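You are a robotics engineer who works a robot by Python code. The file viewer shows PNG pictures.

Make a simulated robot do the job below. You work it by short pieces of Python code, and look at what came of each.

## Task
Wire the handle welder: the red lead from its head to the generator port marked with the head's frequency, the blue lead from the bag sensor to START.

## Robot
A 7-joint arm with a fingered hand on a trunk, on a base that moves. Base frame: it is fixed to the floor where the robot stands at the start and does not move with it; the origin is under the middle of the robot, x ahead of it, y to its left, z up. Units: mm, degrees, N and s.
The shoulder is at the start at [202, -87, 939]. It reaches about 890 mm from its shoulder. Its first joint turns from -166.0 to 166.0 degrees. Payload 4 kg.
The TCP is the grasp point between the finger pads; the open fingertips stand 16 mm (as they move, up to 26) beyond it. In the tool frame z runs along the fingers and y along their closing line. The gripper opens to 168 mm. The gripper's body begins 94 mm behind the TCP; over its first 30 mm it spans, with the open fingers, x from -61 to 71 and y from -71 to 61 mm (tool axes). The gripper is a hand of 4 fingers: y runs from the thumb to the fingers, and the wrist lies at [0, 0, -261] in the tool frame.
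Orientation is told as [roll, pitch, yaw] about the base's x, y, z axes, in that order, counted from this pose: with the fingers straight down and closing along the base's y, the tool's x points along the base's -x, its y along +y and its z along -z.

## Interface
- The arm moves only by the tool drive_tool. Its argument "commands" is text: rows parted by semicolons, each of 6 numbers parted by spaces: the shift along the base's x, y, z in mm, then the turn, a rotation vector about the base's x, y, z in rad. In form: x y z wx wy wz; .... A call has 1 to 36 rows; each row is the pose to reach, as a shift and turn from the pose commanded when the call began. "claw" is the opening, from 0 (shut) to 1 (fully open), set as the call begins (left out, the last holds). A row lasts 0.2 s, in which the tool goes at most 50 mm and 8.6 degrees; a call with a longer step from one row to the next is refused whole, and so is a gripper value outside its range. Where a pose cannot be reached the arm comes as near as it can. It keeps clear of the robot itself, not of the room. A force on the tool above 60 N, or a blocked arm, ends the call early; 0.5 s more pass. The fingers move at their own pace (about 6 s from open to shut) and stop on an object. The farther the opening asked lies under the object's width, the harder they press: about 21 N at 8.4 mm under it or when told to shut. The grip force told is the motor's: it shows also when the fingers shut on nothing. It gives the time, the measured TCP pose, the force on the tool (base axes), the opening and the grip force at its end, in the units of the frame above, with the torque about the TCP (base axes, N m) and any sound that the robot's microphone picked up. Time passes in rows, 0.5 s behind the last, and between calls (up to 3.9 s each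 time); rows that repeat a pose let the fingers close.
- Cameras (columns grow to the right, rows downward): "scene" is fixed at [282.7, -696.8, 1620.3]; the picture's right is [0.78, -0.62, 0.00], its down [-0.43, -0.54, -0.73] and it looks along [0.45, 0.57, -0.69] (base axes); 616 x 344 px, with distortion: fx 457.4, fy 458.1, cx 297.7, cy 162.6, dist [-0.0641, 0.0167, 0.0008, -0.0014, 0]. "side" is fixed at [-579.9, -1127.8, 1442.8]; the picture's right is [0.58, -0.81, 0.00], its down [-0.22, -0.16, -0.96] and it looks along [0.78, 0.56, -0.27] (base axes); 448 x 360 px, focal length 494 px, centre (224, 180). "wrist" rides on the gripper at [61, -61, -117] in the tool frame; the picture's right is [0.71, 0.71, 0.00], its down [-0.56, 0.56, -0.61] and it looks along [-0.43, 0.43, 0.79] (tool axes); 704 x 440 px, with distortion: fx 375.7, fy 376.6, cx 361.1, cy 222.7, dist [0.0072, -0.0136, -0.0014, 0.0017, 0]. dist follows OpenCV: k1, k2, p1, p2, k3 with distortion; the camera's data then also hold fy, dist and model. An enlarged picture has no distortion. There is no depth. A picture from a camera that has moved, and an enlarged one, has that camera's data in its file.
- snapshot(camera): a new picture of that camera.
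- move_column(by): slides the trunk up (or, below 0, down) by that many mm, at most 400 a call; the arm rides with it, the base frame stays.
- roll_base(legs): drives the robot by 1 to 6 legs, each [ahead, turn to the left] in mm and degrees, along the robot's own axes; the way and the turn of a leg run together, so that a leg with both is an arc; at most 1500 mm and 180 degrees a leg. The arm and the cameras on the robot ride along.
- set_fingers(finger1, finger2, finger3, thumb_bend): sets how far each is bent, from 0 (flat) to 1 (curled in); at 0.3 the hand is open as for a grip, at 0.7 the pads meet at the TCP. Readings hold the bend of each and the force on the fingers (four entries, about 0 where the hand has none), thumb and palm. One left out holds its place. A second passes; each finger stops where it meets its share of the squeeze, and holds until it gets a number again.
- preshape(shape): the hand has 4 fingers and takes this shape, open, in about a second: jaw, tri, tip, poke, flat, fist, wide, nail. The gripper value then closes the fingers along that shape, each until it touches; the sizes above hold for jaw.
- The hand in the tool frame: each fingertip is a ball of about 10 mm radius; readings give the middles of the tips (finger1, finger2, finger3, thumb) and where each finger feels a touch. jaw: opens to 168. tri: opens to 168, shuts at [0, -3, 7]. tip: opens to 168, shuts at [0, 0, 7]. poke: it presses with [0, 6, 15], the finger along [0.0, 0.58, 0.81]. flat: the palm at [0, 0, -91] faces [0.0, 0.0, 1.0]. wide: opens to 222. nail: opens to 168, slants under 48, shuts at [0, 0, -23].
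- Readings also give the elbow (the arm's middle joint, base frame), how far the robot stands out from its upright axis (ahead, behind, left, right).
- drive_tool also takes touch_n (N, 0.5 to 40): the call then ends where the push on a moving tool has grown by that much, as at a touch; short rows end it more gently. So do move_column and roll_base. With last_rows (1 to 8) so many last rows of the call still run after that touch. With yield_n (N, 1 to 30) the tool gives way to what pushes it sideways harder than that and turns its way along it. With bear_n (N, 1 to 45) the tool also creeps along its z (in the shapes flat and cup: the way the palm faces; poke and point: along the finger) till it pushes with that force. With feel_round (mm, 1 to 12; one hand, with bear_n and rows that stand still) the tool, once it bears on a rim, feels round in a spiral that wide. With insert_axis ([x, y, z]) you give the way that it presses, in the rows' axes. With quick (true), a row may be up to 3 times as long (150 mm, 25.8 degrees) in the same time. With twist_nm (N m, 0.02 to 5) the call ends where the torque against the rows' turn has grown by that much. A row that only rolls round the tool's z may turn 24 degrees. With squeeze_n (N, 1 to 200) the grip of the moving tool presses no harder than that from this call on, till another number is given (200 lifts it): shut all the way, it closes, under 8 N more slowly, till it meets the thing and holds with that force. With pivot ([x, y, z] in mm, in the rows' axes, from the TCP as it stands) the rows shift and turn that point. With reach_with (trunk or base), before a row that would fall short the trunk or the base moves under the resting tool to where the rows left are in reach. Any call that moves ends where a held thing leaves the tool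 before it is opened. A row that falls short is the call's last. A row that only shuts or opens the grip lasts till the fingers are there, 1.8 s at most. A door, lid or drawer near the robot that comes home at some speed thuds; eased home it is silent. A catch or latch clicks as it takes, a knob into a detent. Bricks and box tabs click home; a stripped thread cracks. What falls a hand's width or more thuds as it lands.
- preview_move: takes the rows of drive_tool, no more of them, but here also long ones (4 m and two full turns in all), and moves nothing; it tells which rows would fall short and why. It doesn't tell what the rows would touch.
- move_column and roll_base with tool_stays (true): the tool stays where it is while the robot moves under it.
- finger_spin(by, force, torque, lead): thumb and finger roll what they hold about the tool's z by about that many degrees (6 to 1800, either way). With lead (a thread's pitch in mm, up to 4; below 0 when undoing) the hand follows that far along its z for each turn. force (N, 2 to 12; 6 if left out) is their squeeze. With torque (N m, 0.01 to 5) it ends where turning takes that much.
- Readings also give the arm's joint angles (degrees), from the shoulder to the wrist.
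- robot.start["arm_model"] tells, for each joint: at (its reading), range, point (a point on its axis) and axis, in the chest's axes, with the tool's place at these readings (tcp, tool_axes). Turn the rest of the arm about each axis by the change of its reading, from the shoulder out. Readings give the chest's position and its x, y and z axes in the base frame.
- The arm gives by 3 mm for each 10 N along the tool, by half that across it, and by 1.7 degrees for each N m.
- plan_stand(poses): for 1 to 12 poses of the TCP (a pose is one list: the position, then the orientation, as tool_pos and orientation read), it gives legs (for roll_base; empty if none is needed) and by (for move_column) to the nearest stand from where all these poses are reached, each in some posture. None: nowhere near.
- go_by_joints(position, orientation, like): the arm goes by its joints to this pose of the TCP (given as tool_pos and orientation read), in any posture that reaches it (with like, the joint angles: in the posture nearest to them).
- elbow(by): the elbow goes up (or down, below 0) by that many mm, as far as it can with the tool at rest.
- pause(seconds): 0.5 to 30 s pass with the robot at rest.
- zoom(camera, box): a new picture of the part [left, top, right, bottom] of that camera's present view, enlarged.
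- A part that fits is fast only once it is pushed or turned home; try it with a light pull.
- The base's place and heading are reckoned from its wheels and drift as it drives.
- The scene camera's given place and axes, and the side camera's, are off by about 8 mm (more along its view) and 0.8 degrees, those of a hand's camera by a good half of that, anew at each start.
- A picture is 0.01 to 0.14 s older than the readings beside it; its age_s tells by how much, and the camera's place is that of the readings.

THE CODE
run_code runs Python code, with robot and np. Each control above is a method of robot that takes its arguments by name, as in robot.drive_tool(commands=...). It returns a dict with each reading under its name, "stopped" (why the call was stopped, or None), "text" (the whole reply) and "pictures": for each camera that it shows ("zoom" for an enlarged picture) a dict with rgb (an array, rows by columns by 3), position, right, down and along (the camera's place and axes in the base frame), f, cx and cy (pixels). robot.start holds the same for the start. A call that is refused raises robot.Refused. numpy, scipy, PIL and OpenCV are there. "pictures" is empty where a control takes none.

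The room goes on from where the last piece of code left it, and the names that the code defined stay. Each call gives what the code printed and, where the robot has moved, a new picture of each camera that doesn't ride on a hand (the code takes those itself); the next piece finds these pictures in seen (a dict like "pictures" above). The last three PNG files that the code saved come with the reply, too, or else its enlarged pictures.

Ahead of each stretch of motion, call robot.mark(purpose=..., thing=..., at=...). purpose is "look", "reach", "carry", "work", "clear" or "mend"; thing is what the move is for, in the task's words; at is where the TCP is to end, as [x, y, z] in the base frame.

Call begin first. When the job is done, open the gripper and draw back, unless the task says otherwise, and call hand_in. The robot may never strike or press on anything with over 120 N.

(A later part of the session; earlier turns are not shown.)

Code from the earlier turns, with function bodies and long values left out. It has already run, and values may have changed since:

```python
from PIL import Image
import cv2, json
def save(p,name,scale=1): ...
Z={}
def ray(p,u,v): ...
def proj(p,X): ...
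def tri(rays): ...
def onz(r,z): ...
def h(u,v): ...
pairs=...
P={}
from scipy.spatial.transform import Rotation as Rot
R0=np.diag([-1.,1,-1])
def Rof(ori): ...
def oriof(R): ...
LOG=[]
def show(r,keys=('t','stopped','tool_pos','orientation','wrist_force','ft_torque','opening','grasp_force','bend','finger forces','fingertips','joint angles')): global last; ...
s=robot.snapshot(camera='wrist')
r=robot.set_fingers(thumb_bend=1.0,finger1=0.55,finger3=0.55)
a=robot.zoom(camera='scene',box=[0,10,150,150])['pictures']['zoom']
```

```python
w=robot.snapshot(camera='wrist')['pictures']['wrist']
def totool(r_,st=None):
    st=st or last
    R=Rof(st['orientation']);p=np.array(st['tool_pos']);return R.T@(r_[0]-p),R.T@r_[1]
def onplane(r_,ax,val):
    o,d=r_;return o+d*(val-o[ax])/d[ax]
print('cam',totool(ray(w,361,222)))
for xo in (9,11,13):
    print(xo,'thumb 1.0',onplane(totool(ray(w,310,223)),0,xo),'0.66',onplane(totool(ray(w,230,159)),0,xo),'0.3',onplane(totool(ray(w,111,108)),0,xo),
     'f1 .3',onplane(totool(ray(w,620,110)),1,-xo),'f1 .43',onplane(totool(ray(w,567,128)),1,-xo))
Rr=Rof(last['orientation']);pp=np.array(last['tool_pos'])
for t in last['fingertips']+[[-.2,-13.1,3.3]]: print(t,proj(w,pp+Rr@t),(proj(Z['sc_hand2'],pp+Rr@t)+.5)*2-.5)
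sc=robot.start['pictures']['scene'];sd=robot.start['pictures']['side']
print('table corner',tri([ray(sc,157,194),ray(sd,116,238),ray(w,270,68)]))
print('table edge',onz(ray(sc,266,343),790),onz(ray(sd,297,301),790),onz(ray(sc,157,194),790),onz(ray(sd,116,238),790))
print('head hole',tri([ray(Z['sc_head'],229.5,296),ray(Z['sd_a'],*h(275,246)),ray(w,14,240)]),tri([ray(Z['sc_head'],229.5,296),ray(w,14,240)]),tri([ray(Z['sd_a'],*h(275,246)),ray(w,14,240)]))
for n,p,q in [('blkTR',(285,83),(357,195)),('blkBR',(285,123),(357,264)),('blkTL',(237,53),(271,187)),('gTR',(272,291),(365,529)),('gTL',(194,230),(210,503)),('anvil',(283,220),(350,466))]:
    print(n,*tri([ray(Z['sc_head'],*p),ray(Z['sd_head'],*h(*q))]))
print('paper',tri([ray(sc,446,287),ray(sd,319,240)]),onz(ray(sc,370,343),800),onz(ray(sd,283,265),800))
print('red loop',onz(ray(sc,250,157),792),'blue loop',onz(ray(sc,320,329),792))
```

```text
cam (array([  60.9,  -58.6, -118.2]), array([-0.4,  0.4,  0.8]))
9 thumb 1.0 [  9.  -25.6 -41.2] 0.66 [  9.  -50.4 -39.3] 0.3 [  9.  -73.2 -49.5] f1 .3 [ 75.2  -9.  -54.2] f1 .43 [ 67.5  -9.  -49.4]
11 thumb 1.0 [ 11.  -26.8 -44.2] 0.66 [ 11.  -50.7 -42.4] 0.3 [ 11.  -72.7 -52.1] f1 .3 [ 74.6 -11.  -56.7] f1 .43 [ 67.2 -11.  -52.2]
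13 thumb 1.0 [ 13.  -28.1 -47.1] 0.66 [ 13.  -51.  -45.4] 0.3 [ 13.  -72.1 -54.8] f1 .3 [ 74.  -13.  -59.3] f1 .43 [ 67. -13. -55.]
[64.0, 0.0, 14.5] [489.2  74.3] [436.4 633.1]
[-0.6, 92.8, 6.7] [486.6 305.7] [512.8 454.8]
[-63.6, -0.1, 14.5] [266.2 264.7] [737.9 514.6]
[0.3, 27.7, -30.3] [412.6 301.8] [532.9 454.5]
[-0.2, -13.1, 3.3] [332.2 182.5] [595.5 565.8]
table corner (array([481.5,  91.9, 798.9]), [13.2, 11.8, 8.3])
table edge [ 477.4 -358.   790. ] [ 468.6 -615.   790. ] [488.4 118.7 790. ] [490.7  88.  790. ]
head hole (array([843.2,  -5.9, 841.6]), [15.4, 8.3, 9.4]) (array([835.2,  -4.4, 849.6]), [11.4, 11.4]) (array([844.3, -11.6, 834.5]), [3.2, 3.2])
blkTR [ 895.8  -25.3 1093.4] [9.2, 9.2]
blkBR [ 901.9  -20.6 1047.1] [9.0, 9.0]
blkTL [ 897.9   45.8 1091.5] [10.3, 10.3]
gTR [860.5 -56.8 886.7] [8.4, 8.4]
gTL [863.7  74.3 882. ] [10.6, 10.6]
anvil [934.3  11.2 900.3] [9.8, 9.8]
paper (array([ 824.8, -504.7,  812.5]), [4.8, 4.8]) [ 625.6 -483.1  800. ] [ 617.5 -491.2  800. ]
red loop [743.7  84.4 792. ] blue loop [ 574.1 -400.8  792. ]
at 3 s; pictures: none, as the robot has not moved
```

```python
from scipy.optimize import least_squares
AM=robot.start['arm_model']
def fk(q,allp=False):
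    R=np.eye(3);t=np.zeros(3);pts=[]
    for i in range(7):
        p=np.array(AM['point'][i]);a=np.array(AM['axis'][i]);a=a/np.linalg.norm(a)
        pts.append(R@p+t)
        Ri=Rot.from_rotvec(a*np.radians(q[i]-AM['at'][i])).as_matrix()
        t=t+R@(p-Ri@p);R=R@Ri
    out=(R@np.array(AM['tcp'])+t,R@np.array(AM['tool_axes']).T)
    return out+(pts,) if allp else out
def Rtool(az,th):
    az=np.radians(az);th=np.radians(th);a=np.array([np.cos(az),np.sin(az),0]);u=np.array([0,0,1.])
    z=a*np.sin(th)-u*np.cos(th);y=-(a*np.cos(th)+u*np.sin(th));return np.column_stack([np.cross(y,z),y,z])
lo=np.array(AM['range'])[:,0];hi=np.array(AM['range'])[:,1]
def ik(p,R,stand,q0=None,w=1.0):
    c=np.array([stand[0],stand[1],stand[3]]);Rb=Rot.from_euler('z',stand[2],degrees=True).as_matrix()
    pl=Rb.T@(np.array(p)-c);Rl=Rb.T@R
    q0=np.array(AM['at'] if q0 is None else q0,float)
    def f(q):
        a,b=fk(q);return np.r_[a-pl,np.degrees(Rot.from_matrix(b@Rl.T).as_rotvec())*5,w*((q-(lo+hi)/2)/((hi-lo)/2))**3]
    s=least_squares(f,np.clip(q0,lo+1,hi-1),bounds=(lo,hi))
    return s.x,np.linalg.norm(s.fun[:6])
TH=50
goals={'R1':([768,-250,805],-85.5),'head':([830,0,836],0),'R2':([728,-254,805],-85.3),'35':([830,-218,836],0),'B1':([685,-116,805],72),'out':([870,-515,836],0),'B2':([646,-106,805],73),'start':([830,-296,836],0)}
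print(robot.plan_stand(poses=[list(map(float,p))+[float(x) for x in oriof(Rtool(az,TH))] for p,az in goals.values()]))
for stand in [(170,-200,0,1100),(170,-200,0,1019),(170,-200,-50,1100),(150,-150,0,1060),(190,-200,0,950)]:
    print(stand)
    for k,(p,az) in goals.items():
        s=[]
        for q0 in ([31,-74,20,60,0,50,90],[-31,74,20,60,0,50,90],[31,-74,20,60,0,50,-90],[-31,74,20,60,0,50,-90]):
            q,e=ik(p,Rtool(az,TH),stand,q0);s.append((round(e,0),np.max(np.abs((q-(lo+hi)/2)/((hi-lo)/2))),q))
        s.sort(key=lambda x:(x[0],x[1]));print('  ',k,s[0][0],round(s[0][1],2),s[0][2])
save(robot.zoom(camera='side',box=[0,170,230,360])['pictures']['zoom'],'z0.png',2)
save(robot.zoom(camera='scene',box=[0,170,300,344])['pictures']['zoom'],'z1.png',2)
```

```text
{'stopped': None, 'text': 'legs: [[0.0, -26.6], [167.7, 0.0], [0.0, 26.6]]\nby: 0.0', 'legs': [[0.0, -26.6], [167.7, 0.0], [0.0, 26.6]], 'by': 0.0, 'pictures': {}}
(170, -200, 0, 1100)
   R1 0.0 0.66 [-13.5 -12.8  60.8  97.9  55.1  30.  -93.6]
   head 0.0 0.75 [  14.   -67.1   47.9  114.3   39.2  -13.9 -128.3]
   R2 0.0 0.62 [ -0.1 -34.3  57.2 107.6  52.   32.3 -82.7]
   35 0.0 0.84 [-47.2  79.3  44.5 120.2 -27.2 -27.1 144.9]
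   B1 0.0 0.59 [-29.9  77.5  54.  117.4 -49.   28.   76.9]
   out 0.0 0.79 [  9.8  42.8  54.4  96.9 -37.7  -5.7 135.5]
   B2 0.0 0.63 [ 72.1 -73.2  53.7 117.7 -47.3  -8.  108.4]
   start 0.0 0.78 [-33.9  77.1  45.7 118.9 -34.3 -21.5 134.8]
(170, -200, 0, 1019)
   R1 0.0 0.7 [ -20.6   -3.1   47.1  102.9   59.2   32.6 -103.7]
   head 0.0 0.79 [  17.7  -71.3   33.8  115.4   38.2   -3.4 -136.2]
   R2 0.0 0.66 [ -33.8   14.8   42.5  112.8   55.8   26.1 -101.3]
   35 0.0 0.88 [-51.7  83.6  29.8 120.6 -24.7 -14.4 151.7]
   B1 0.0 0.65 [-33.2  82.   39.3 120.4 -54.6  36.1  87. ]
   out 0.0 0.82 [  8.   45.2  41.6  99.5 -37.9   2.7 141.4]
   B2 0.0 0.69 [ 77.  -78.8  38.2 119.9 -46.5   0.6 118.6]
   start 0.0 0.83 [-38.1  81.3  31.  119.6 -32.1  -9.8 142.8]
(170, -200, -50, 1100)
   R1 0.0 0.71 [-69.5  -9.4  66.1  84.9  59.6  36.  -99.9]
   head 0.0 0.76 [ -46.8  -55.5   50.1  108.    38.2  -11.2 -131.6]
   R2 0.0 0.65 [-63.2 -20.3  60.4  98.9  54.9  34.9 -88.5]
   35 0.0 0.86 [  -6.6  -74.2   45.5  116.8   25.8  -25.5 -147.2]
   B1 0.0 0.6 [-81.8  70.8  54.2 117.8 -50.1  21.2  82.5]
   out 0.0 0.81 [-48.   45.9  53.6  98.1 -35.1  -8.5 138.7]
   B2 0.0 0.65 [-89.6  82.5  53.  121.8 -48.5  23.1  76.8]
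   start 0.0 0.84 [-87.2  70.8  45.1 118.5 -28.  -25.5 143.9]
(150, -150, 0, 1060)
   R1 0.0 0.67 [ -12.4   -6.4   54.7   98.6   56.6   27.2 -103.1]
   head 0.0 0.8 [  24.3  -70.4   40.3  115.1   34.4  -12.4 -137.9]
   R2 0.0 0.65 [  1.8 -28.4  50.2 109.9  54.5  29.2 -92.2]
   35 0.0 0.84 [-39.2  76.   38.7 117.5 -28.7 -17.5 145. ]
   B1 0.0 0.62 [-18.7  68.3  47.8 115.8 -52.3  34.5  82.5]
   out 0.0 0.83 [ 16.8  35.7  53.6  86.2 -37.5   3.4 142.7]
   B2 0.0 0.62 [-26.8  81.3  46.4 119.2 -50.2  37.7  76.3]
   start 0.0 0.8 [-25.   70.8  40.2 115.2 -34.2 -12.6 138.2]
(190, -200, 0, 950)
   R1 0.0 0.75 [ -30.8   10.1   35.   107.1   62.9   34.3 -113.5]
   head 0.0 0.82 [  18.9  -75.8   21.5  117.    40.2    6.5 -140.8]
   R2 0.0 0.71 [ -46.1   31.2   31.4  113.2   59.4   28.9 -113.6]
   35 0.0 0.9 [-54.3  88.4  16.8 122.3 -25.5  -3.3 154.9]
   B1 0.0 0.73 [-33.9  86.4  26.1 124.3 -61.4  44.   95. ]
   out 0.0 0.84 [  8.5  47.3  30.  102.7 -40.1  10.4 145.3]
   B2 0.0 0.73 [-41.7  98.5  24.4 127.3 -60.5  47.5  90.1]
   start 0.0 0.85 [-40.1  86.1  18.2 121.2 -33.4   0.9 146.9]
at 3 s; pictures: scene, side, z0.png, z1.png
```

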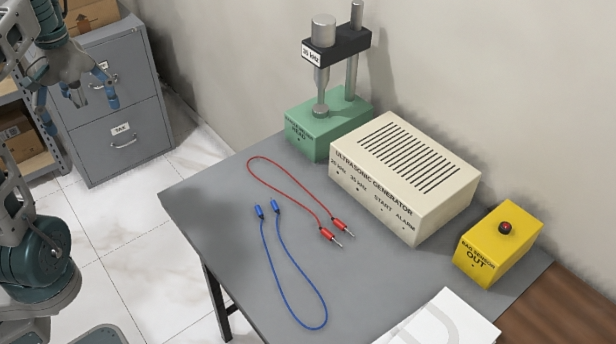

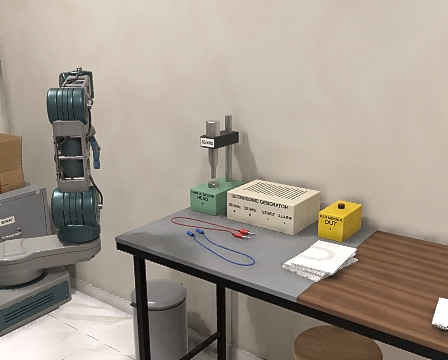

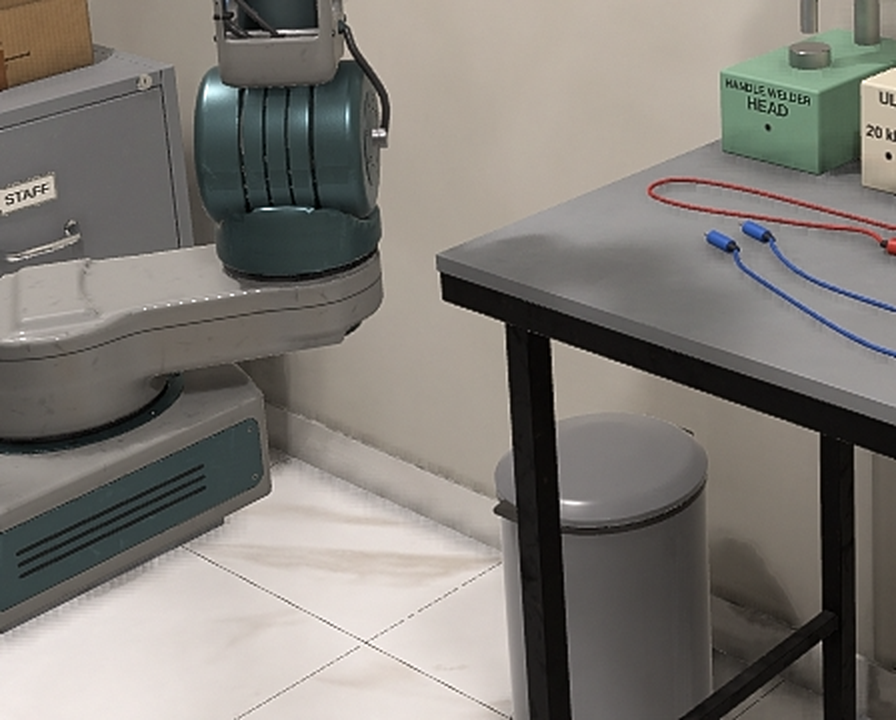

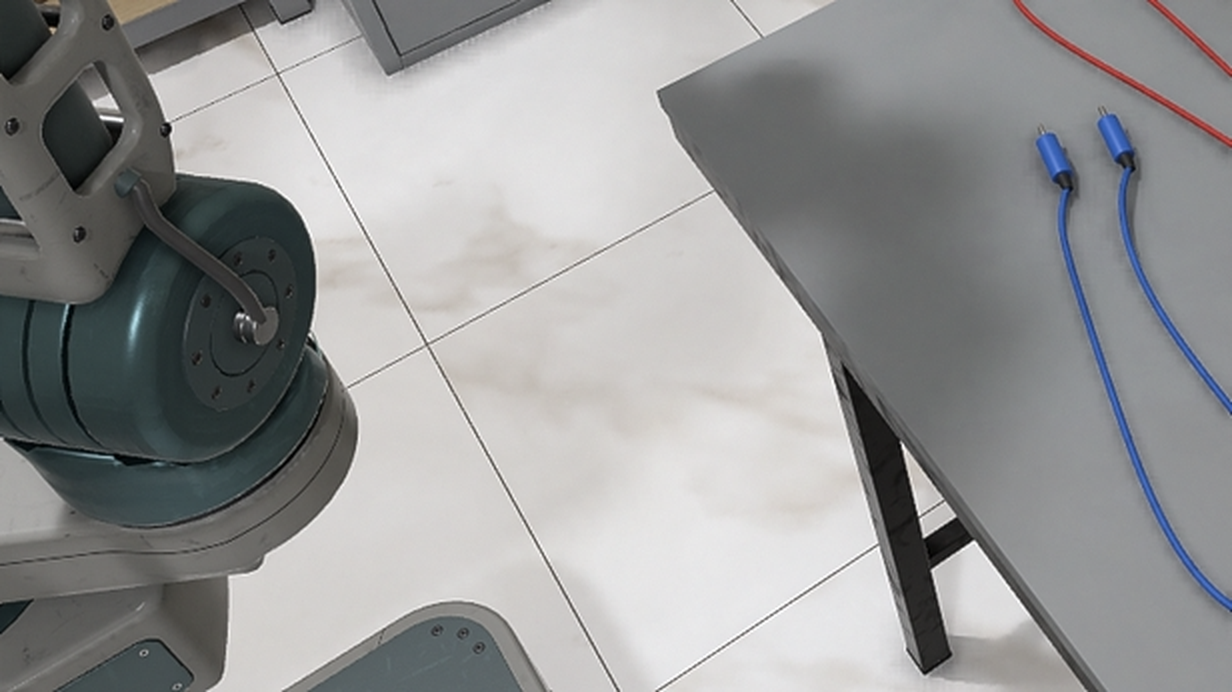

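```python
def Rtool(az,th):
    az=np.radians(az);th=np.radians(th);a=np.array([np.cos(az),np.sin(az),0]);u=np.array([0,0,1.])
    z=a*np.sin(th)-u*np.cos(th);x=(a*np.cos(th)+u*np.sin(th));return np.column_stack([x,np.cross(z,x),z])
print(robot.plan_stand(poses=[list(map(float,p))+[float(x) for x in oriof(Rtool(az,TH))] for p,az in goals.values()]))
for stand in [(150,-180,-50,1019),(150,-180,0,1019),(150,-150,-25,1019),(150,-150,-25,1080),(120,-180,0,1019),(170,-170,-45,1060)]:
    print(stand)
    for k,(p,az) in goals.items():
        s=[]
        for q0 in ([31,-74,20,60,0,50,90],[-31,74,20,60,0,50,90],[31,-74,20,60,0,50,-90],[-31,74,20,60,0,50,-90]):
            q,e=ik(p,Rtool(az,TH),stand,q0);s.append((round(e,0),np.max(np.abs((q-(lo+hi)/2)/((hi-lo)/2))),q))
        s.sort(key=lambda x:(x[0],x[1]));print('  ',k,s[0][0],round(s[0][1],2),s[0][2],'|',s[-1][0],s[-1][2])
```

```text
{'stopped': None, 'text': 'legs: [[0.0, -26.6], [167.7, 0.0], [0.0, 26.6]]\nby: 0.0', 'legs': [[0.0, -26.6], [167.7, 0.0], [0.0, 26.6]], 'by': 0.0, 'pictures': {}}
(150, -180, -50, 1019)
   R1 0.0 0.82 [-102.2   38.3   64.3   65.9   67.1   34.9  140.9] | 71.0 [ -50.5  -36.7   48.3  107.1   56.4   32.5 -172. ]
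   head 0.0 0.63 [-102.7   34.2   31.9  115.3   14.6  -15.2  106. ] | 0.0 [-36.2 -63.8  38.9 104.5  35.9  -0.7 127.9]
   R2 0.0 0.84 [-114.1   52.8   60.1   74.2   63.1   31.4  144.5] | 48.0 [ -49.8  -39.2   45.6  111.6   55.9   35.3 -172. ]
   35 0.0 0.59 [-96.   68.7  30.9 117.5 -17.8 -15.4  70.1] | 0.0 [ -0.  -76.   33.4 113.1  20.2 -12.6 112. ]
   B1 0.0 0.55 [ 14.3 -66.7  43.3 107.7 -46.    4.5  34.8] | 0.0 [-78.7  68.4  40.4 117.9 -55.3  30.    4.1]
   out 0.0 0.37 [-34.1  26.7  41.   99.6 -31.3  -1.5  58.4] | 0.0 [  0.2 -23.2  40.6  99.  -20.4  -6.   69.7]
   B2 0.0 0.56 [ 20.4 -75.7  41.1 112.3 -45.1   1.5  34.1] | 0.0 [-87.5  81.3  38.8 121.5 -54.4  32.8  -1.1]
   start 0.0 0.57 [-86.3  70.3  32.5 115.6 -25.9 -11.4  61. ] | 0.0 [  9.2 -72.9  33.2 112.6  10.8 -14.7 101.7]
(150, -180, 0, 1019)
   R1 0.0 0.78 [-66.6  61.3  66.5  60.4  63.8  31.4 134.7] | 138.0 [ -48.6   66.3   82.     2.   -84.   115.  -116.6]
   head 0.0 0.54 [-72.1  68.1  33.8 111.1   3.2 -14.8  93.4] | 171.0 [  25.9  -61.3   73.9    2.   -84.   115.  -147.5]
   R2 0.0 0.8 [-78.3  74.8  63.7  66.   61.1  28.9 136.9] | 142.0 [ -63.2   83.9   81.3    2.   -84.   115.  -119.7]
   35 0.0 0.6 [-48.3  81.2  32.2 115.9 -25.1 -12.   61.9] | 189.0 [  57.6  -66.3   70.7    2.   -84.    97.5 -172. ]
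   B1 0.0 0.58 [ 70.7 -66.6  42.5 110.2 -48.6   7.5  29.5] | 0.0 [-25.9  73.7  40.4 117.9 -55.5  36.2  -1. ]
   out 0.0 0.36 [ 46.5  -9.9  41.   98.9 -27.2  -3.3  62.8] | 262.0 [  61.4  -43.8   69.5    2.   -84.    91.9 -172. ]
   B2 0.0 0.57 [ 77.5 -75.7  40.5 114.7 -47.9   5.   28.4] | 0.0 [-34.1  86.2  38.9 121.2 -54.   39.3  -6.5]
   start 0.0 0.56 [ 67.2 -74.3  32.1 114.4   5.7 -16.2  96.2] | 199.0 [  63.8  -66.2   70.5    2.   -84.    96.6 -172. ]
(150, -150, -25, 1019)
   R1 0.0 0.79 [-88.6  58.4  65.8  61.9  63.3  30.9 135.5] | 63.0 [ -19.9  -39.3   46.6  112.2   55.9   29.3 -172. ]
   head 0.0 0.56 [-91.4  62.   32.4 113.8   3.5 -16.   93.8] | 172.0 [   0.4  -60.    73.8    2.   -84.   115.  -148.2]
   R2 0.0 0.81 [-98.9  70.7  61.9  69.8  60.   27.9 138.7] | 41.0 [ -18.6  -42.2   43.5  116.9   55.1   31.9 -172. ]
   35 0.0 0.58 [-70.8  78.5  32.2 115.9 -25.1 -12.   62. ] | 190.0 [  31.4  -64.5   70.6    2.   -84.    97.4 -172. ]
   B1 0.0 0.58 [ 46.1 -66.4  43.4 108.3 -48.9   8.7  29.9] | 0.0 [-48.7  70.9  40.6 117.5 -55.6  35.9  -0.4]
   out 0.0 0.38 [ 26.1 -16.4  42.7  95.5 -25.9  -2.3  64.9] | 264.0 [  35.4  -42.2   69.4    2.   -84.    91.6 -172. ]
   B2 0.0 0.57 [ 53.  -75.5  41.4 112.8 -48.2   6.2  28.8] | 0.0 [-57.   83.8  39.1 120.8 -54.2  39.2  -6. ]
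   start 0.0 0.55 [ 42.2 -73.3  32.8 113.    4.9 -15.6  95.2] | 200.0 [  37.6  -64.3   70.5    2.   -84.    96.5 -172. ]
(150, -150, -25, 1080)
   R1 0.0 0.81 [-90.   60.2  76.2  54.7  61.4  29.2 138.7] | 47.0 [ -19.9  -37.5   56.9  104.6   53.8   27.9 -172. ]
   head 0.0 0.55 [-90.   60.1  42.7 112.6   4.1 -25.1  94.9] | 201.0 [  -1.6  -58.5   78.9    2.   -84.   115.  -145.4]
   R2 0.0 0.82 [-101.2   73.4   72.9   61.7   58.5   26.1  141.4] | 23.0 [ -18.7  -40.    54.5  109.1   52.9   30.1 -172. ]
   35 0.0 0.57 [-68.7  76.5  42.8 115.2 -26.3 -20.8  57.5] | 218.0 [  28.7  -61.2   75.5    2.   -84.    96.8 -172. ]
   B1 0.0 0.58 [ 43.3 -63.1  53.6 106.8 -48.4   3.2  23.1] | 0.0 [-47.3  68.7  51.5 114.9 -51.3  30.3  -7.8]
   out 0.0 0.35 [ 23.4 -12.5  51.9  94.  -27.   -8.8  60.6] | 288.0 [  34.   -40.9   73.8    2.   -84.    92.2 -172. ]
   B2 0.0 0.57 [ 50.1 -72.3  52.1 111.3 -48.    0.3  21.7] | 0.0 [-55.1  81.   50.  118.7 -49.3  33.  -13.9]
   start 0.0 0.54 [-55.8  73.4  44.2 113.1 -32.6 -15.8  49.5] | 228.0 [  35.1  -61.5   75.2    2.   -84.    96.2 -172. ]
(120, -180, 0, 1019)
   R1 0.0 0.78 [-55.7  48.5  67.7  58.2  65.6  32.8 134.2] | 136.0 [ -35.2   49.7   82.8    2.   -84.   115.  -113.6]
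   head 0.0 0.55 [-66.3  61.4  36.  106.9   3.9 -12.8  94. ] | 177.0 [  18.3  -48.9   72.8    2.   -84.   112.  -152.8]
   R2 0.0 0.78 [-70.1  65.8  66.   61.3  62.8  30.5 134.7] | 140.0 [ -52.    70.8   81.7    2.   -84.   115.  -117.9]
   35 0.0 0.54 [-43.5  72.9  33.9 112.3 -22.5 -11.4  65.5] | 191.0 [  48.9  -56.    70.6    2.   -84.    97.1 -172. ]
   B1 0.0 0.59 [ 64.4 -59.3  44.3 106.3 -49.2   9.6  30.5] | 0.0 [-19.1  61.9  41.5 115.5 -56.2  33.1   3.5]
   out 0.0 0.37 [ 37.2   0.8  44.6  92.  -28.1   0.2  63.4] | 268.0 [  55.6  -37.2   69.3    2.   -84.    91.  -172. ]
   B2 0.0 0.58 [ 71.3 -68.7  42.1 111.2 -48.3   6.8  29.5] | 0.0 [-28.8  76.6  40.1 118.6 -55.2  36.7  -2. ]
   start 0.0 0.51 [-30.7  69.5  35.1 110.8 -29.   -7.7  58.4] | 202.0 [  55.7  -56.8   70.4    2.   -84.    96.2 -172. ]
(170, -170, -45, 1060)
   R1 0.0 0.83 [-109.    54.3   70.3   63.    62.9   31.1  142.8] | 46.0 [ -43.9  -37.1   53.5  105.4   54.6   32.4 -172. ]
   head 0.0 0.65 [-106.1   47.5   37.8  116.8   11.4  -23.3  103.4] | 0.0 [-22.6 -75.5  45.3 104.5  37.9  -4.2 133.8]
   R2 0.0 0.86 [-117.9   64.8   65.5   73.1   59.4   27.3  147.4] | 22.0 [ -43.   -39.6   51.1  109.8   53.8   34.9 -172. ]
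   35 0.0 0.61 [-93.7  76.6  37.5 118.9 -22.6 -21.3  62.6] | 0.0 [ 10.6 -82.1  39.1 115.   21.3 -19.6 115.2]
   B1 0.0 0.55 [ 23.6 -69.8  49.2 109.4 -46.4   0.1  28.4] | 0.0 [-75.8  75.   47.  118.2 -52.1  29.4  -5.2]
   out 0.0 0.39 [ 13.7 -31.5  46.4  99.1 -20.9 -11.3  67.4] | 0.0 [-28.5  30.1  46.2 101.5 -34.1  -5.8  51.8]
   B2 0.0 0.58 [ 29.8 -78.6  47.5 113.9 -45.8  -2.9  27.5] | 0.0 [-83.4  86.6  45.5 122.  -50.4  31.7 -10.9]
   start 0.0 0.58 [-82.6  76.8  39.1 116.9 -30.3 -16.2  53. ] | 0.0 [ 19.6 -77.7  38.8 114.5  10.8 -22.2 102.6]
at 3 s; pictures: scene, side
```

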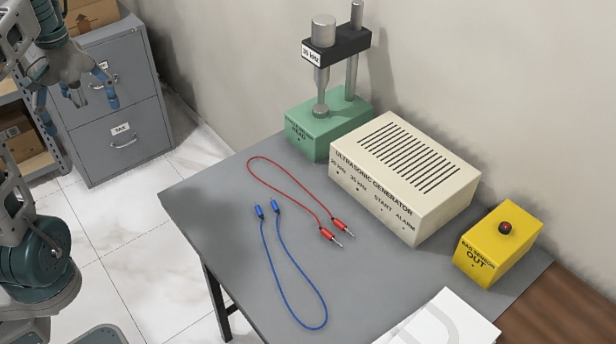

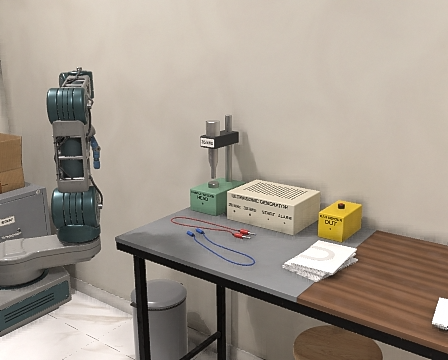

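```python
for stand in [(140,-37.5,-30,1019),(140,-51,-40,1019),(140,-65,-50,1019)]:
    print(stand)
    for k,(p,az) in goals.items():
        q,e=ik(p,Rtool(az,TH),stand,[-40,20,40,100,0,0,90]);q2,e2=ik(np.array(p)+[0,0,80],Rtool(az,TH),stand,q)
        print('  ',k,round(e),q,'| up',round(e2),q2)
```

```text
(140, -37.5, -30, 1019)
   R1 0 [-87.6  65.   67.   58.   56.4  25.9 128.6] | up 0 [-82.   58.1  53.9  65.7  59.7  29.3 123.8]
   head 0 [-86.5  70.4  31.7 115.4 -11.  -16.   77.9] | up 0 [-85.2  68.8  19.1 114.8 -10.3  -3.   80.6]
   R2 0 [-94.1  73.8  61.   70.2  52.6  21.  133.1] | up 0 [-88.8  67.6  48.   76.7  55.4  25.2 127.8]
   35 0 [-55.5  69.4  35.1 111.4 -32.3  -6.1  54.4] | up 0 [-54.1  67.8  22.7 110.9 -32.    4.8  61.5]
   B1 0 [ 37.1 -44.5  46.1 104.1 -55.4  21.9  21.3] | up 0 [ 37.5 -44.6  34.8 103.3 -60.3  28.6  32.3]
   out 0 [ 23.4  -8.9  58.6  64.9 -33.5  13.5  66.5] | up 0 [ 27.1 -13.7  51.5  60.9 -34.7  22.5  73.5]
   B2 0 [-34.9  62.1  41.  116.5 -55.3  44.7  -7.3] | up 0 [-24.3  49.4  25.6 122.1 -64.2  48.    6.2]
   start 0 [-40.   59.8  37.4 107.5 -35.8  -2.   51.3] | up 0 [-38.2  57.7  25.3 107.1 -36.    7.9  58.8]
(140, -51, -40, 1019)
   R1 0 [-95.7  59.9  66.3  59.8  58.   26.8 130.7] | up 0 [-89.4  52.1  53.   67.8  61.6  30.2 126. ]
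   head 0 [-94.8  63.9  31.3 116.   -7.3 -16.8  82. ] | up 0 [-93.5  62.2  18.5 115.5  -6.6  -3.6  84. ]
   R2 0 [-102.5   69.1   60.3   71.9   54.2   22.   135.4] | up 0 [-96.7  62.1  47.2  78.6  57.3  26.3 130. ]
   35 0 [-68.   68.7  34.6 112.1 -30.3  -7.6  56.6] | up 0 [-66.6  67.   22.1 111.6 -29.8   3.6  63.3]
   B1 0 [ 27.4 -48.6  46.2 103.5 -54.4  19.5  23.7] | up 0 [ 27.7 -48.5  34.8 102.9 -58.7  26.4  34.3]
   out 0 [ 11.7  -9.2  55.8  70.3 -31.7  10.7  66.1] | up 0 [ 15.4 -14.2  48.2  66.8 -32.5  19.8  72.8]
   B2 0 [-49.3  64.5  40.8 116.9 -55.4  43.   -6.1] | up 0 [-40.2  54.   25.7 122.  -64.1  47.    7.1]
   start 0 [-53.4  60.9  36.9 108.3 -34.4  -3.3  52.8] | up 0 [-51.9  58.9  24.8 107.8 -34.4   6.9  60.1]
(140, -65, -50, 1019)
   R1 0 [-102.4   53.2   65.4   62.    59.6   27.9  133.2] | up 0 [-95.5  44.4  52.2  69.7  63.7  31.5 128.2]
   head 0 [-101.2   54.9   30.7  117.    -3.   -17.6   86.7] | up 0 [-99.6  52.7  17.8 116.5  -2.4  -4.3  87.8]
   R2 0 [-109.5   62.7   59.4   74.1   55.6   23.1  138. ] | up 0 [-103.2   54.9   46.3   80.7   59.1   27.5  132.4]
   35 0 [-79.1  66.2  33.9 113.  -27.9  -9.3  59.2] | up 0 [-77.8  64.5  21.4 112.5 -27.3   2.2  65.5]
   B1 0 [ 16.6 -51.   46.3 103.  -53.3  17.5  25.8] | up 0 [ 16.9 -51.   34.9 102.5 -57.3  24.5  36.1]
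   out 0 [ -1.2  -8.1  53.6  74.5 -30.3   8.5  66. ] | up 0 [  2.  -12.3  45.5  71.6 -30.9  17.7  72.2]
   B2 0 [ 25.1 -61.8  44.2 107.4 -52.4  15.2  24.5] | up 0 [ 25.  -61.2  32.1 107.4 -55.9  22.6  34.6]
   start 0 [-65.7  60.2  36.2 109.2 -32.6  -4.9  54.6] | up 0 [-64.2  58.3  24.1 108.7 -32.4   5.6  61.6]
at 3 s; pictures: none, as the robot has not moved
```

```python
W=[]  # wrist views with state
W.append(dict(p=w,st=last,tag='start'))
robot.mark(purpose='reach',thing='red lead plug',at=[768,-245,806])
r=robot.preshape(shape='tip');print(r['fingertips'],r['bend'])
r=robot.set_fingers(finger3=1.0,finger2=0.55,thumb_bend=0.55);print(r['fingertips'],r['bend'])
r=robot.roll_base(legs=[[149,-35]]);show(r)
w=robot.snapshot(camera='wrist')['pictures']['wrist'];W.append(dict(p=w,st=last,tag='stand'))
save(w,'z1.png',2)
```

```text
[[116.3, 0.4, -5.1], [-0.6, 92.8, 6.7], [-115.5, -0.8, -5.2], [0.7, -86.1, 9.7]] [0.12, 0.3, 0.12, 0.31]
[[123.7, 0.4, -12.7], [-0.5, 61.5, 13.2], [-80.0, 0.2, 12.3], [-0.2, -42.8, 7.5]] [0.05, 0.45, 0.36, 0.55]
t: 7.7
tool_pos: [541.1, -161.8, 1056.6]
orientation: [-0.1, 0.0, -35.5]
wrist_force: [-0.1, -0.4, 0.0]
ft_torque: [-0.01, -0.04, 0.05]
opening: 116.6
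grasp_force: 0.0
shape: fingers
bend: [0.05, 0.55, 0.84, 0.55]
finger forces: [0.0, 0.1, 0.0, 0.1, 0.1, 0.1]
fingertips: [[123.7, 0.4, -12.7], [-0.4, 40.9, 6.6], [17.3, 0.0, -14.0], [1.0, -41.4, 6.3]]
joint angles: [31.4, -73.8, -4.1, 94.1, -26.3, 89.9, -21.3]
elbow: [267.4, -231.3, 1281.1]
trunk travel left (down, up): [-503.0, 87.0]
robot x, y, heading: [140.1, -42.8, -35.1]
stands out: [457.0, 263.0, 267.0, 267.0]
chest position: [136.4, -43.8, 1018.9]
chest axes: [[0.8143, -0.5805, 0.0], [0.5805, 0.8143, -0.0001], [0.0, 0.0, 1.0]]
at 8 s; pictures: scene, side, z1.png
```

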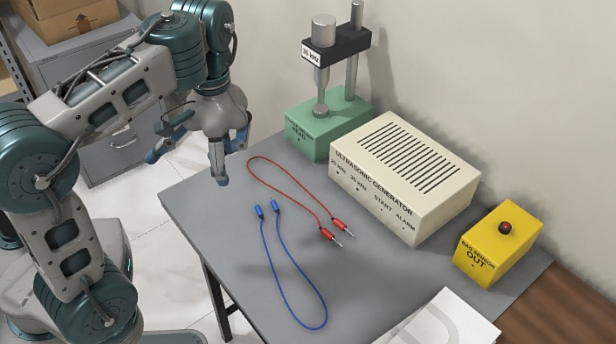

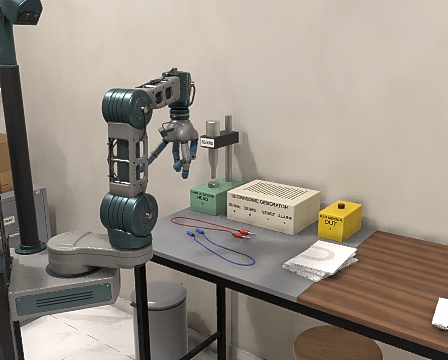

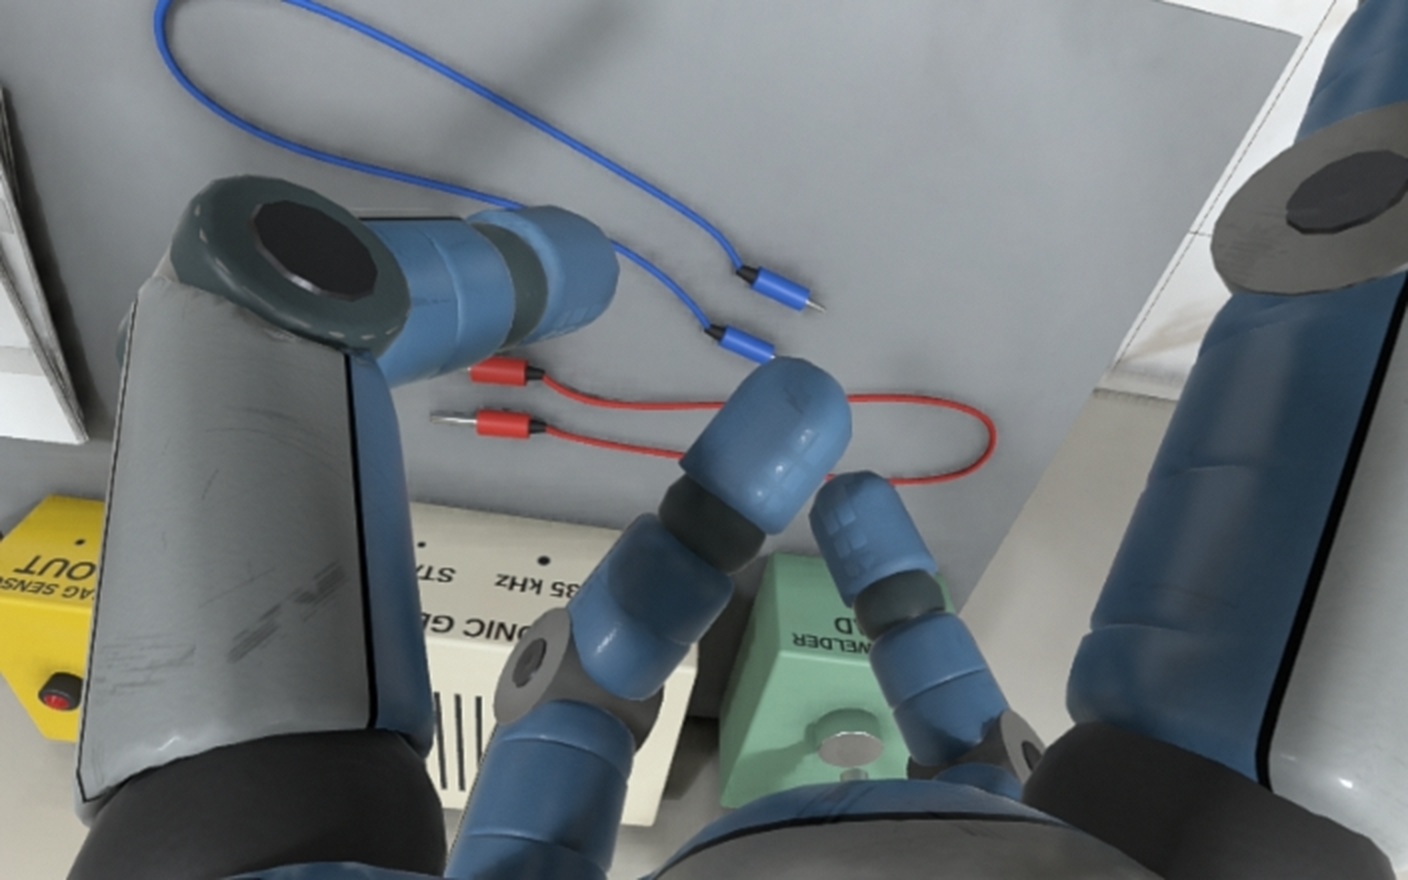

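```python
def camR(p): return np.column_stack([p['right'],p['down'],p['along']])
for v in W:
    R=Rof(v['st']['orientation']);print(R.T@(v['p']['position']-np.array(v['st']['tool_pos'])),np.round(R.T@camR(v['p']),4).tolist())
SZ={'wrist':(704,440),'scene':(616,344),'side':(448,360)}
def zm(cam,u,v,k=6):
    Wd,H=SZ[cam];bw=Wd/k;bh=H/k
    l=int(round(np.clip(u-bw/2,0,Wd-bw)));t=int(round(np.clip(v-bh/2,0,H-bh)))
    return robot.zoom(camera=cam,box=[l,t,min(Wd,int(l+bw)),min(H,int(t+bh))])['pictures']['zoom']
def nrm(p,u,v):
    o,d=ray(p,u,v);c=np.linalg.solve(camR(p),d);return c[:2]/c[2]
from scipy import ndimage as ndi
def blob(p,u,v,rad=25):
    g=p['rgb'].astype(float).max(2);g=ndi.gaussian_filter(g,0.8)
    yy,xx=np.mgrid[:g.shape[0],:g.shape[1]];m=(xx-u)**2+(yy-v)**2<rad**2
    mn=g[m].min();bg=np.percentile(g[(xx-u)**2+(yy-v)**2<(2.5*rad)**2],80);th=mn+0.3*(bg-mn)
    lab,n=ndi.label(g<th);i=np.unravel_index(np.argmin(np.where(m,g,999)),g.shape);k=ndi.binary_fill_holes(lab==lab[i])
    return xx[k].mean(),yy[k].mean(),int(k.sum())
def hole(cam,full,u,v,rad=25):
    z=zm(cam,u,v);n=nrm(full,u,v);uu,vv=z['cx']+z['f']*n[0],z['cy']+z['f']*n[1]
    x,y,a=blob(z,uu,vv,rad)
    im=z['rgb'].copy();cv2.drawMarker(im,(int(round(x)),int(round(y))),(255,0,255),cv2.MARKER_CROSS,8,1)
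    im=np.pad(im,((80,80),(80,80),(0,0)))[int(y):int(y)+160,int(x):int(x)+160]
    return nrm(z,x,y),a,im
OBS=[] # (cam, view index, name, normalized xy)
ims=[]
for nme,(u,v) in {'out':(40,270.5),'35':(272,280),'start':(211,272)}.items():
    n,a,im=hole('wrist',w,u,v,12);print(nme,n*1000,a);ims.append(im);OBS.append(('wrist',1,nme,n))
for cam,full,idx in(('scene',sc,0),('side',sd,1)):
    for nme in('head','20','35','start','alarm','out'):
        zk,u,v=pairs[nme][idx] if nme!='out' else (('sc_sens',)+h(455,445),('sd_b',)+h(572,432.5))[idx]
        o,d=ray(Z[zk],u,v);uv=proj(full,o+1000*d)
        n,a,im=hole(cam,full,*uv,12);print(cam,nme,n*1000,a);ims.append(im);OBS.append((cam,0,nme,n))
Image.fromarray(np.vstack([np.hstack(ims[i:i+5]) for i in(0,5,10)])).save('z0.png')
Z['w1_red']=zm('wrist',250,200);save(Z['w1_red'],'z1.png',2)
Z['w1_blue']=zm('wrist',382,158);save(Z['w1_blue'],'z2.png',2)
```

```text
[  60.9  -58.6 -118.2] [[0.707, -0.5578, -0.4347], [0.7072, 0.5581, 0.434], [0.0006, -0.6143, 0.7891]]
[  59.6  -59.9 -119. ] [[0.7086, -0.5573, -0.4326], [0.7055, 0.5584, 0.4364], [-0.0015, -0.6145, 0.7889]]
out [-861.   130.1] 275
35 [-238.   153.2] 690
start [-401.1  132. ] 263
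scene head [  1.9 -50.9] 90
scene 20 [87.4 21.4] 127
scene 35 [130.7  58. ] 142
scene start [183.7 102.9] 59
scene alarm [232.3 144. ] 65
scene out [387.6 227.3] 80
side head [-43.3  47.7] 61
side 20 [21.1 62.9] 81
side 35 [52.3 70.4] 87
side start [89.5 79.1] 32
side alarm [122.2  86.9] 35
side out [214.6  98.8] 39
at 8 s; pictures: z0.png, z1.png, z2.png
```

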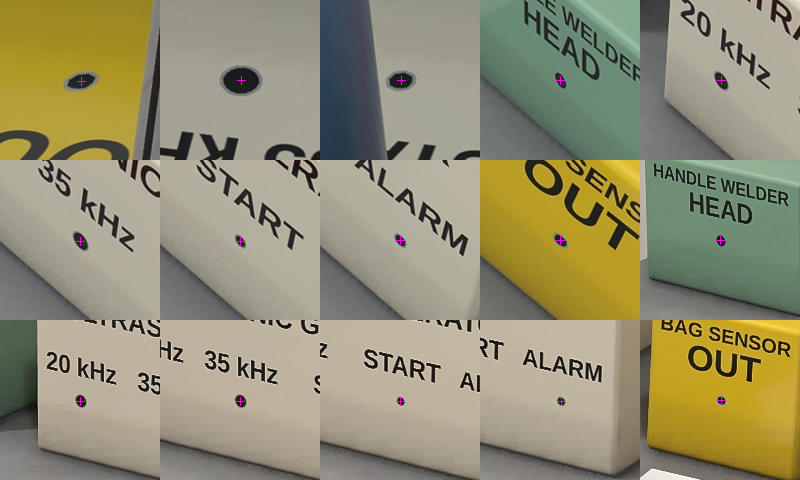

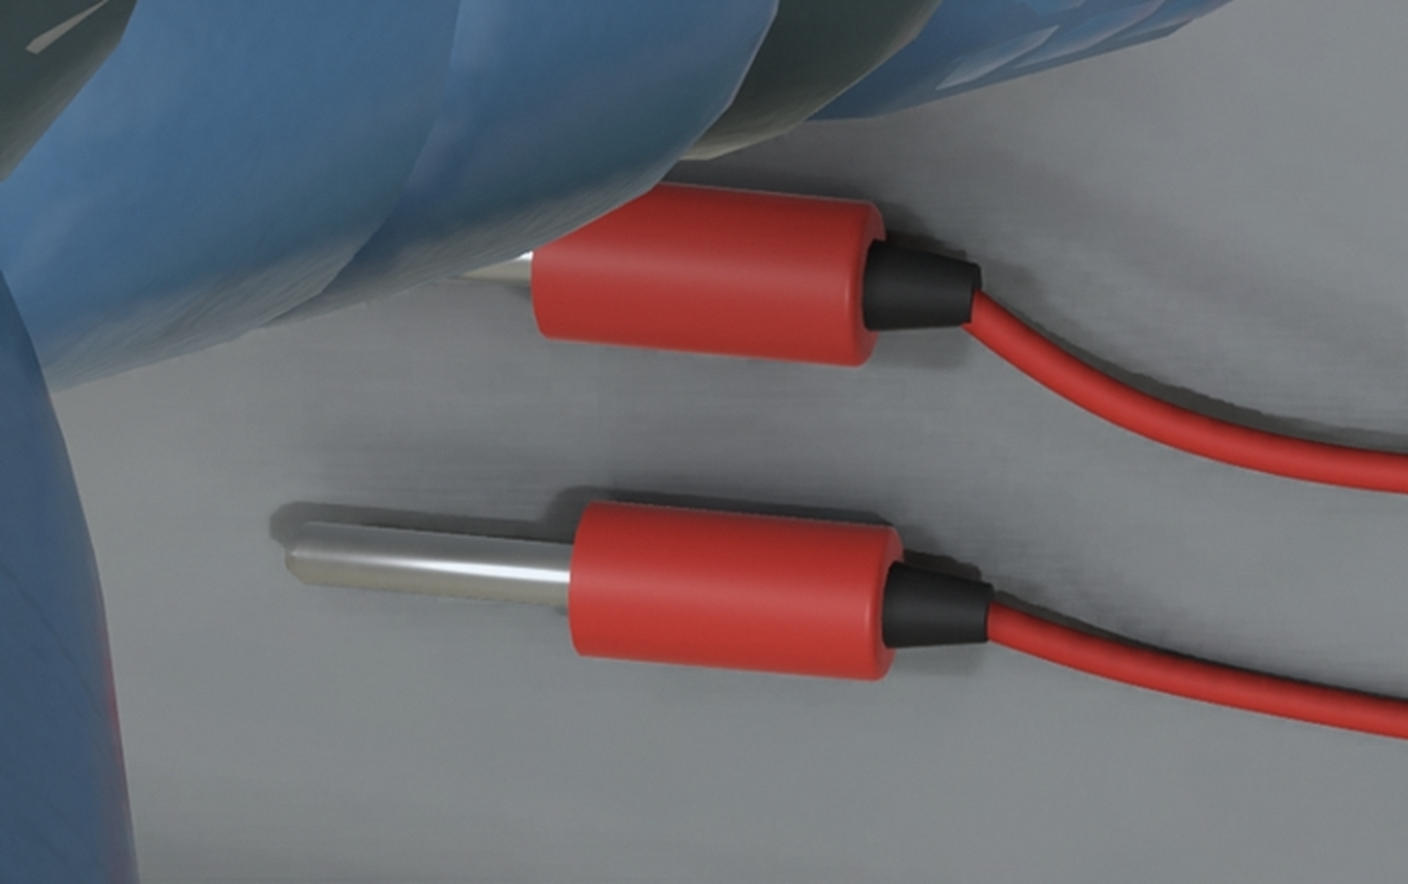

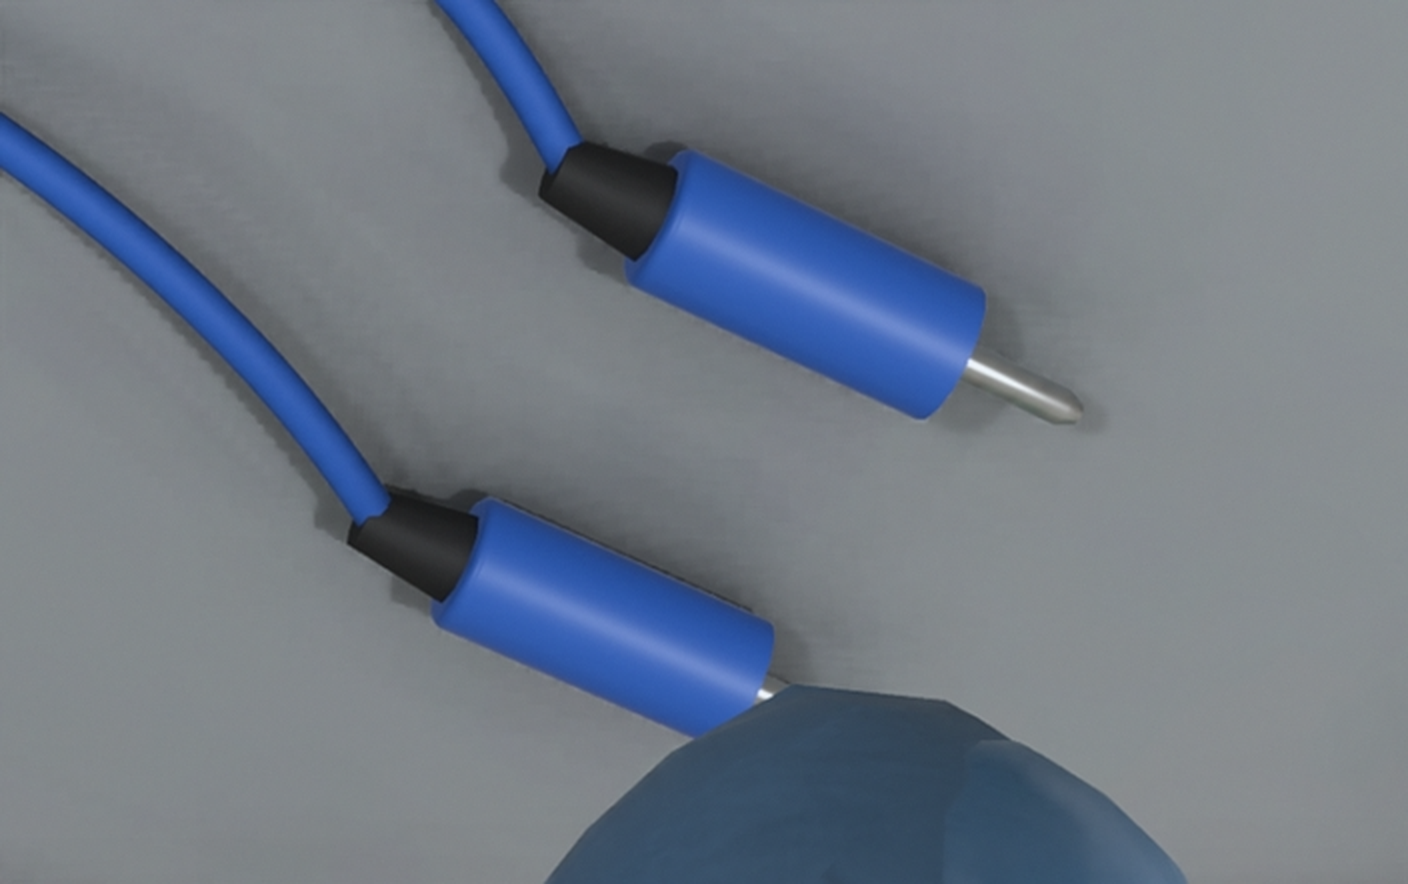

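```python
for k in('genBR','genTR','genTL','genBL','r1tip','r2tip','r1back','r2back','b1tip','b2tip','b1back','b2back'):
    for cam,(zk,u,v) in zip(('scene','side'),pairs[k]): OBS.append((cam,0,k,nrm(Z[zk],u,v)))
for k,zk,uv in[('r1tip','w1_red',(288,552)),('r1back','w1_red',(990,613)),('r2back','w1_red',(976,293)),('b2tip','w1_blue',(1082,414)),('b2back','w1_blue',(555,171)),('b1back','w1_blue',(363,517))]:
    OBS.append(('wrist',1,k,nrm(Z[zk],*h(*uv))))
HOLES=('head','20','35','start','alarm','out')
CAL={}
def campose(cam,vi,x=None):
    x=CAL[cam] if x is None else x
    p={'scene':sc,'side':sd}[cam] if cam!='wrist' else W[vi]['p']
    U,_,Vt=np.linalg.svd(camR(p));R=U@Vt
    return np.array(p['position'])+R@x[:3],R@Rot.from_rotvec(np.radians(x[3:])).as_matrix()
TOOLOBS=[] # (cam,view,tool point,normalized)
def BA(verbose=True,sp=0.5,sr=0.08):
    names=sorted({o[2] for o in OBS});nv=len(W)
    def unpack(x):
        c={'wrist':x[:6],'scene':x[6:12],'side':x[12:18]};dv=x[18:18+6*nv].reshape(-1,6);pts=dict(zip(names,x[18+6*nv:].reshape(-1,3)));return c,dv,pts
    def f(x,det=False):
        c,dv,pts=unpack(x);r=[c['wrist']/np.array([3,3,3,.35,.35,.35]),c['scene']/np.array([9,9,12,.8,.8,.8]),c['side']/np.array([9,9,12,.8,.8,.8]),(dv/np.array([sp]*3+[sr]*3)).ravel()]
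        cp={};D=[]
        for cam,vi,k,n in OBS:
            if (cam,vi) not in cp: cp[cam,vi]=campose(cam,vi,c[cam]+(dv[vi] if cam=='wrist' else 0))
            o,R=cp[cam,vi];q=R.T@(pts[k]-o);e=(q[:2]/q[2]-n)*q[2]
            r.append(e/(0.15 if k in HOLES else 1.5 if k.startswith('gen') else 0.7));D.append((cam,vi,k,e))
        for cam,vi,t,n,s in TOOLOBS:
            o,R=campose(cam,vi,c[cam]);st=W[vi]['st'];X=np.array(st['tool_pos'])+Rof(st['orientation'])@np.array(t);q=R.T@(X-o);e=(q[:2]/q[2]-n)*q[2];r.append(e/s);D.append((cam,vi,'tool',e))
        zs=np.array([pts[k][2] for k in HOLES]);r.append((zs-zs.mean())/0.2)
        for g in('r','b'):
            zs=np.array([pts[g+k][2] for k in('1tip','2tip','1back','2back')]);r.append((zs-zs.mean())/0.7)
        return D if det else np.concatenate(r)
    x0=np.r_[np.zeros(18+6*nv),np.concatenate([P[k] for k in names])]
    s=least_squares(f,x0);c,dv,pts=unpack(s.x);CAL.update(c);P.update(pts);CAL['dv']=dv
    sg=np.sqrt(np.diag(np.linalg.inv(s.jac.T@s.jac)));cs,_,ps=unpack(sg)
    with np.printoptions(precision=2):
        print('cost',round(s.cost,1),c,'sig',cs['wrist'])
        if verbose:
            print(dv[1:])
            for k in names: print(k,pts[k],ps[k])
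            print([d for d in f(s.x,True) if np.abs(d[3]).max()>(0.3 if d[2] in HOLES else 1.2)])
BA()
Rr=Rof(last['orientation']);pp=np.array(last['tool_pos'])
def overlay_tips(z,cam,name,vi=-1,sc_=2):
    im=cv2.resize(z['rgb'],None,fx=sc_,fy=sc_,interpolation=cv2.INTER_CUBIC);st=W[vi]['st']
    o,R=campose(cam,vi)
    for t in st['fingertips']:
        q=R.T@(np.array(st['tool_pos'])+Rof(st['orientation'])@t-o);u,v=z['cx']+z['f']*q[0]/q[2],z['cy']+z['f']*q[1]/q[2]
        cv2.circle(im,(int((u+.5)*sc_),int((v+.5)*sc_)),int(9.5*z['f']/q[2]*sc_),(255,255,0),1);print(cam,(u+.5)*sc_,(v+.5)*sc_)
    Image.fromarray(im).save(name)
Z['sc_h3']=zm('scene',200,155,4);overlay_tips(Z['sc_h3'],'scene','z0.png')
Z['sd_h3']=zm('side',172,157,6);overlay_tips(Z['sd_h3'],'side','z1.png')
Z['w_h3']=zm('wrist',360,200,2);overlay_tips(Z['w_h3'],'wrist','z2.png')
```

```text
cost 5.9 {'wrist': array([-0.11,  0.38, -0.35, -0.12, -0.02, -0.05]), 'scene': array([-3.31,  0.29,  6.46, -1.11,  0.2 ,  0.61]), 'side': array([ 2.65,  2.28, -2.06,  0.03, -0.29,  0.42])} sig [2.9  2.89 2.9  0.32 0.21 0.22]
[[-0.    0.01 -0.01 -0.01 -0.   -0.  ]]
20 [ 831.38 -161.95  839.04] [5.04 3.68 4.77]
35 [ 829.93 -230.11  839.03] [5.   3.57 4.77]
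alarm [ 826.93 -372.24  839.02] [4.96 3.63 4.76]
b1back [ 662.86 -150.4   805.72] [4.18 3.4  4.82]
b1tip [678.43 -99.51 805.31] [4.4  3.65 4.83]
b2back [ 625.91 -139.03  805.7 ] [4.   3.36 4.8 ]
b2tip [641.29 -87.73 805.32] [4.13 3.58 4.83]
genBL [ 835.9  -126.73  799.86] [6.   4.58 5.65]
genBR [ 829.83 -406.01  799.85] [5.83 4.09 5.58]
genTL [ 833.34 -129.42  907.62] [5.91 4.62 5.09]
genTR [ 827.53 -406.19  908.06] [5.77 4.13 5.04]
head [834.57 -11.66 839.05] [5.22 4.16 4.78]
out [ 863.76 -523.08  839.05] [5.3  4.15 4.78]
r1back [ 746.65 -236.26  806.84] [4.59 3.4  4.83]
r1tip [ 751.16 -306.17  806.92] [4.59 3.4  4.81]
r2back [ 708.01 -238.7   806.8 ] [4.35 3.31 4.81]
r2tip [ 712.79 -308.25  806.72] [4.42 3.38 4.84]
start [ 828.38 -307.17  839.02] [4.95 3.55 4.75]
[]
scene 223.06267244821993 381.10624039833283
scene 816.7429913923684 293.5056167119145
scene 714.7969129999882 354.40458968752466
scene 790.859961819985 552.3643314399889
side 73.50510664969511 515.4509554867116
side 521.0547556476417 508.34070563711305
side 489.10280133330514 473.6988471521373
side 594.074460485811 584.0747611653285
wrist 2312.0039502631025 -702.0869123461532
wrist 964.5889407975953 637.2028721359236
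wrist 855.8479504291581 436.42148197463206
wrist 388.21987217153753 139.0135838253151
at 8 s; pictures: z0.png, z1.png, z2.png
```

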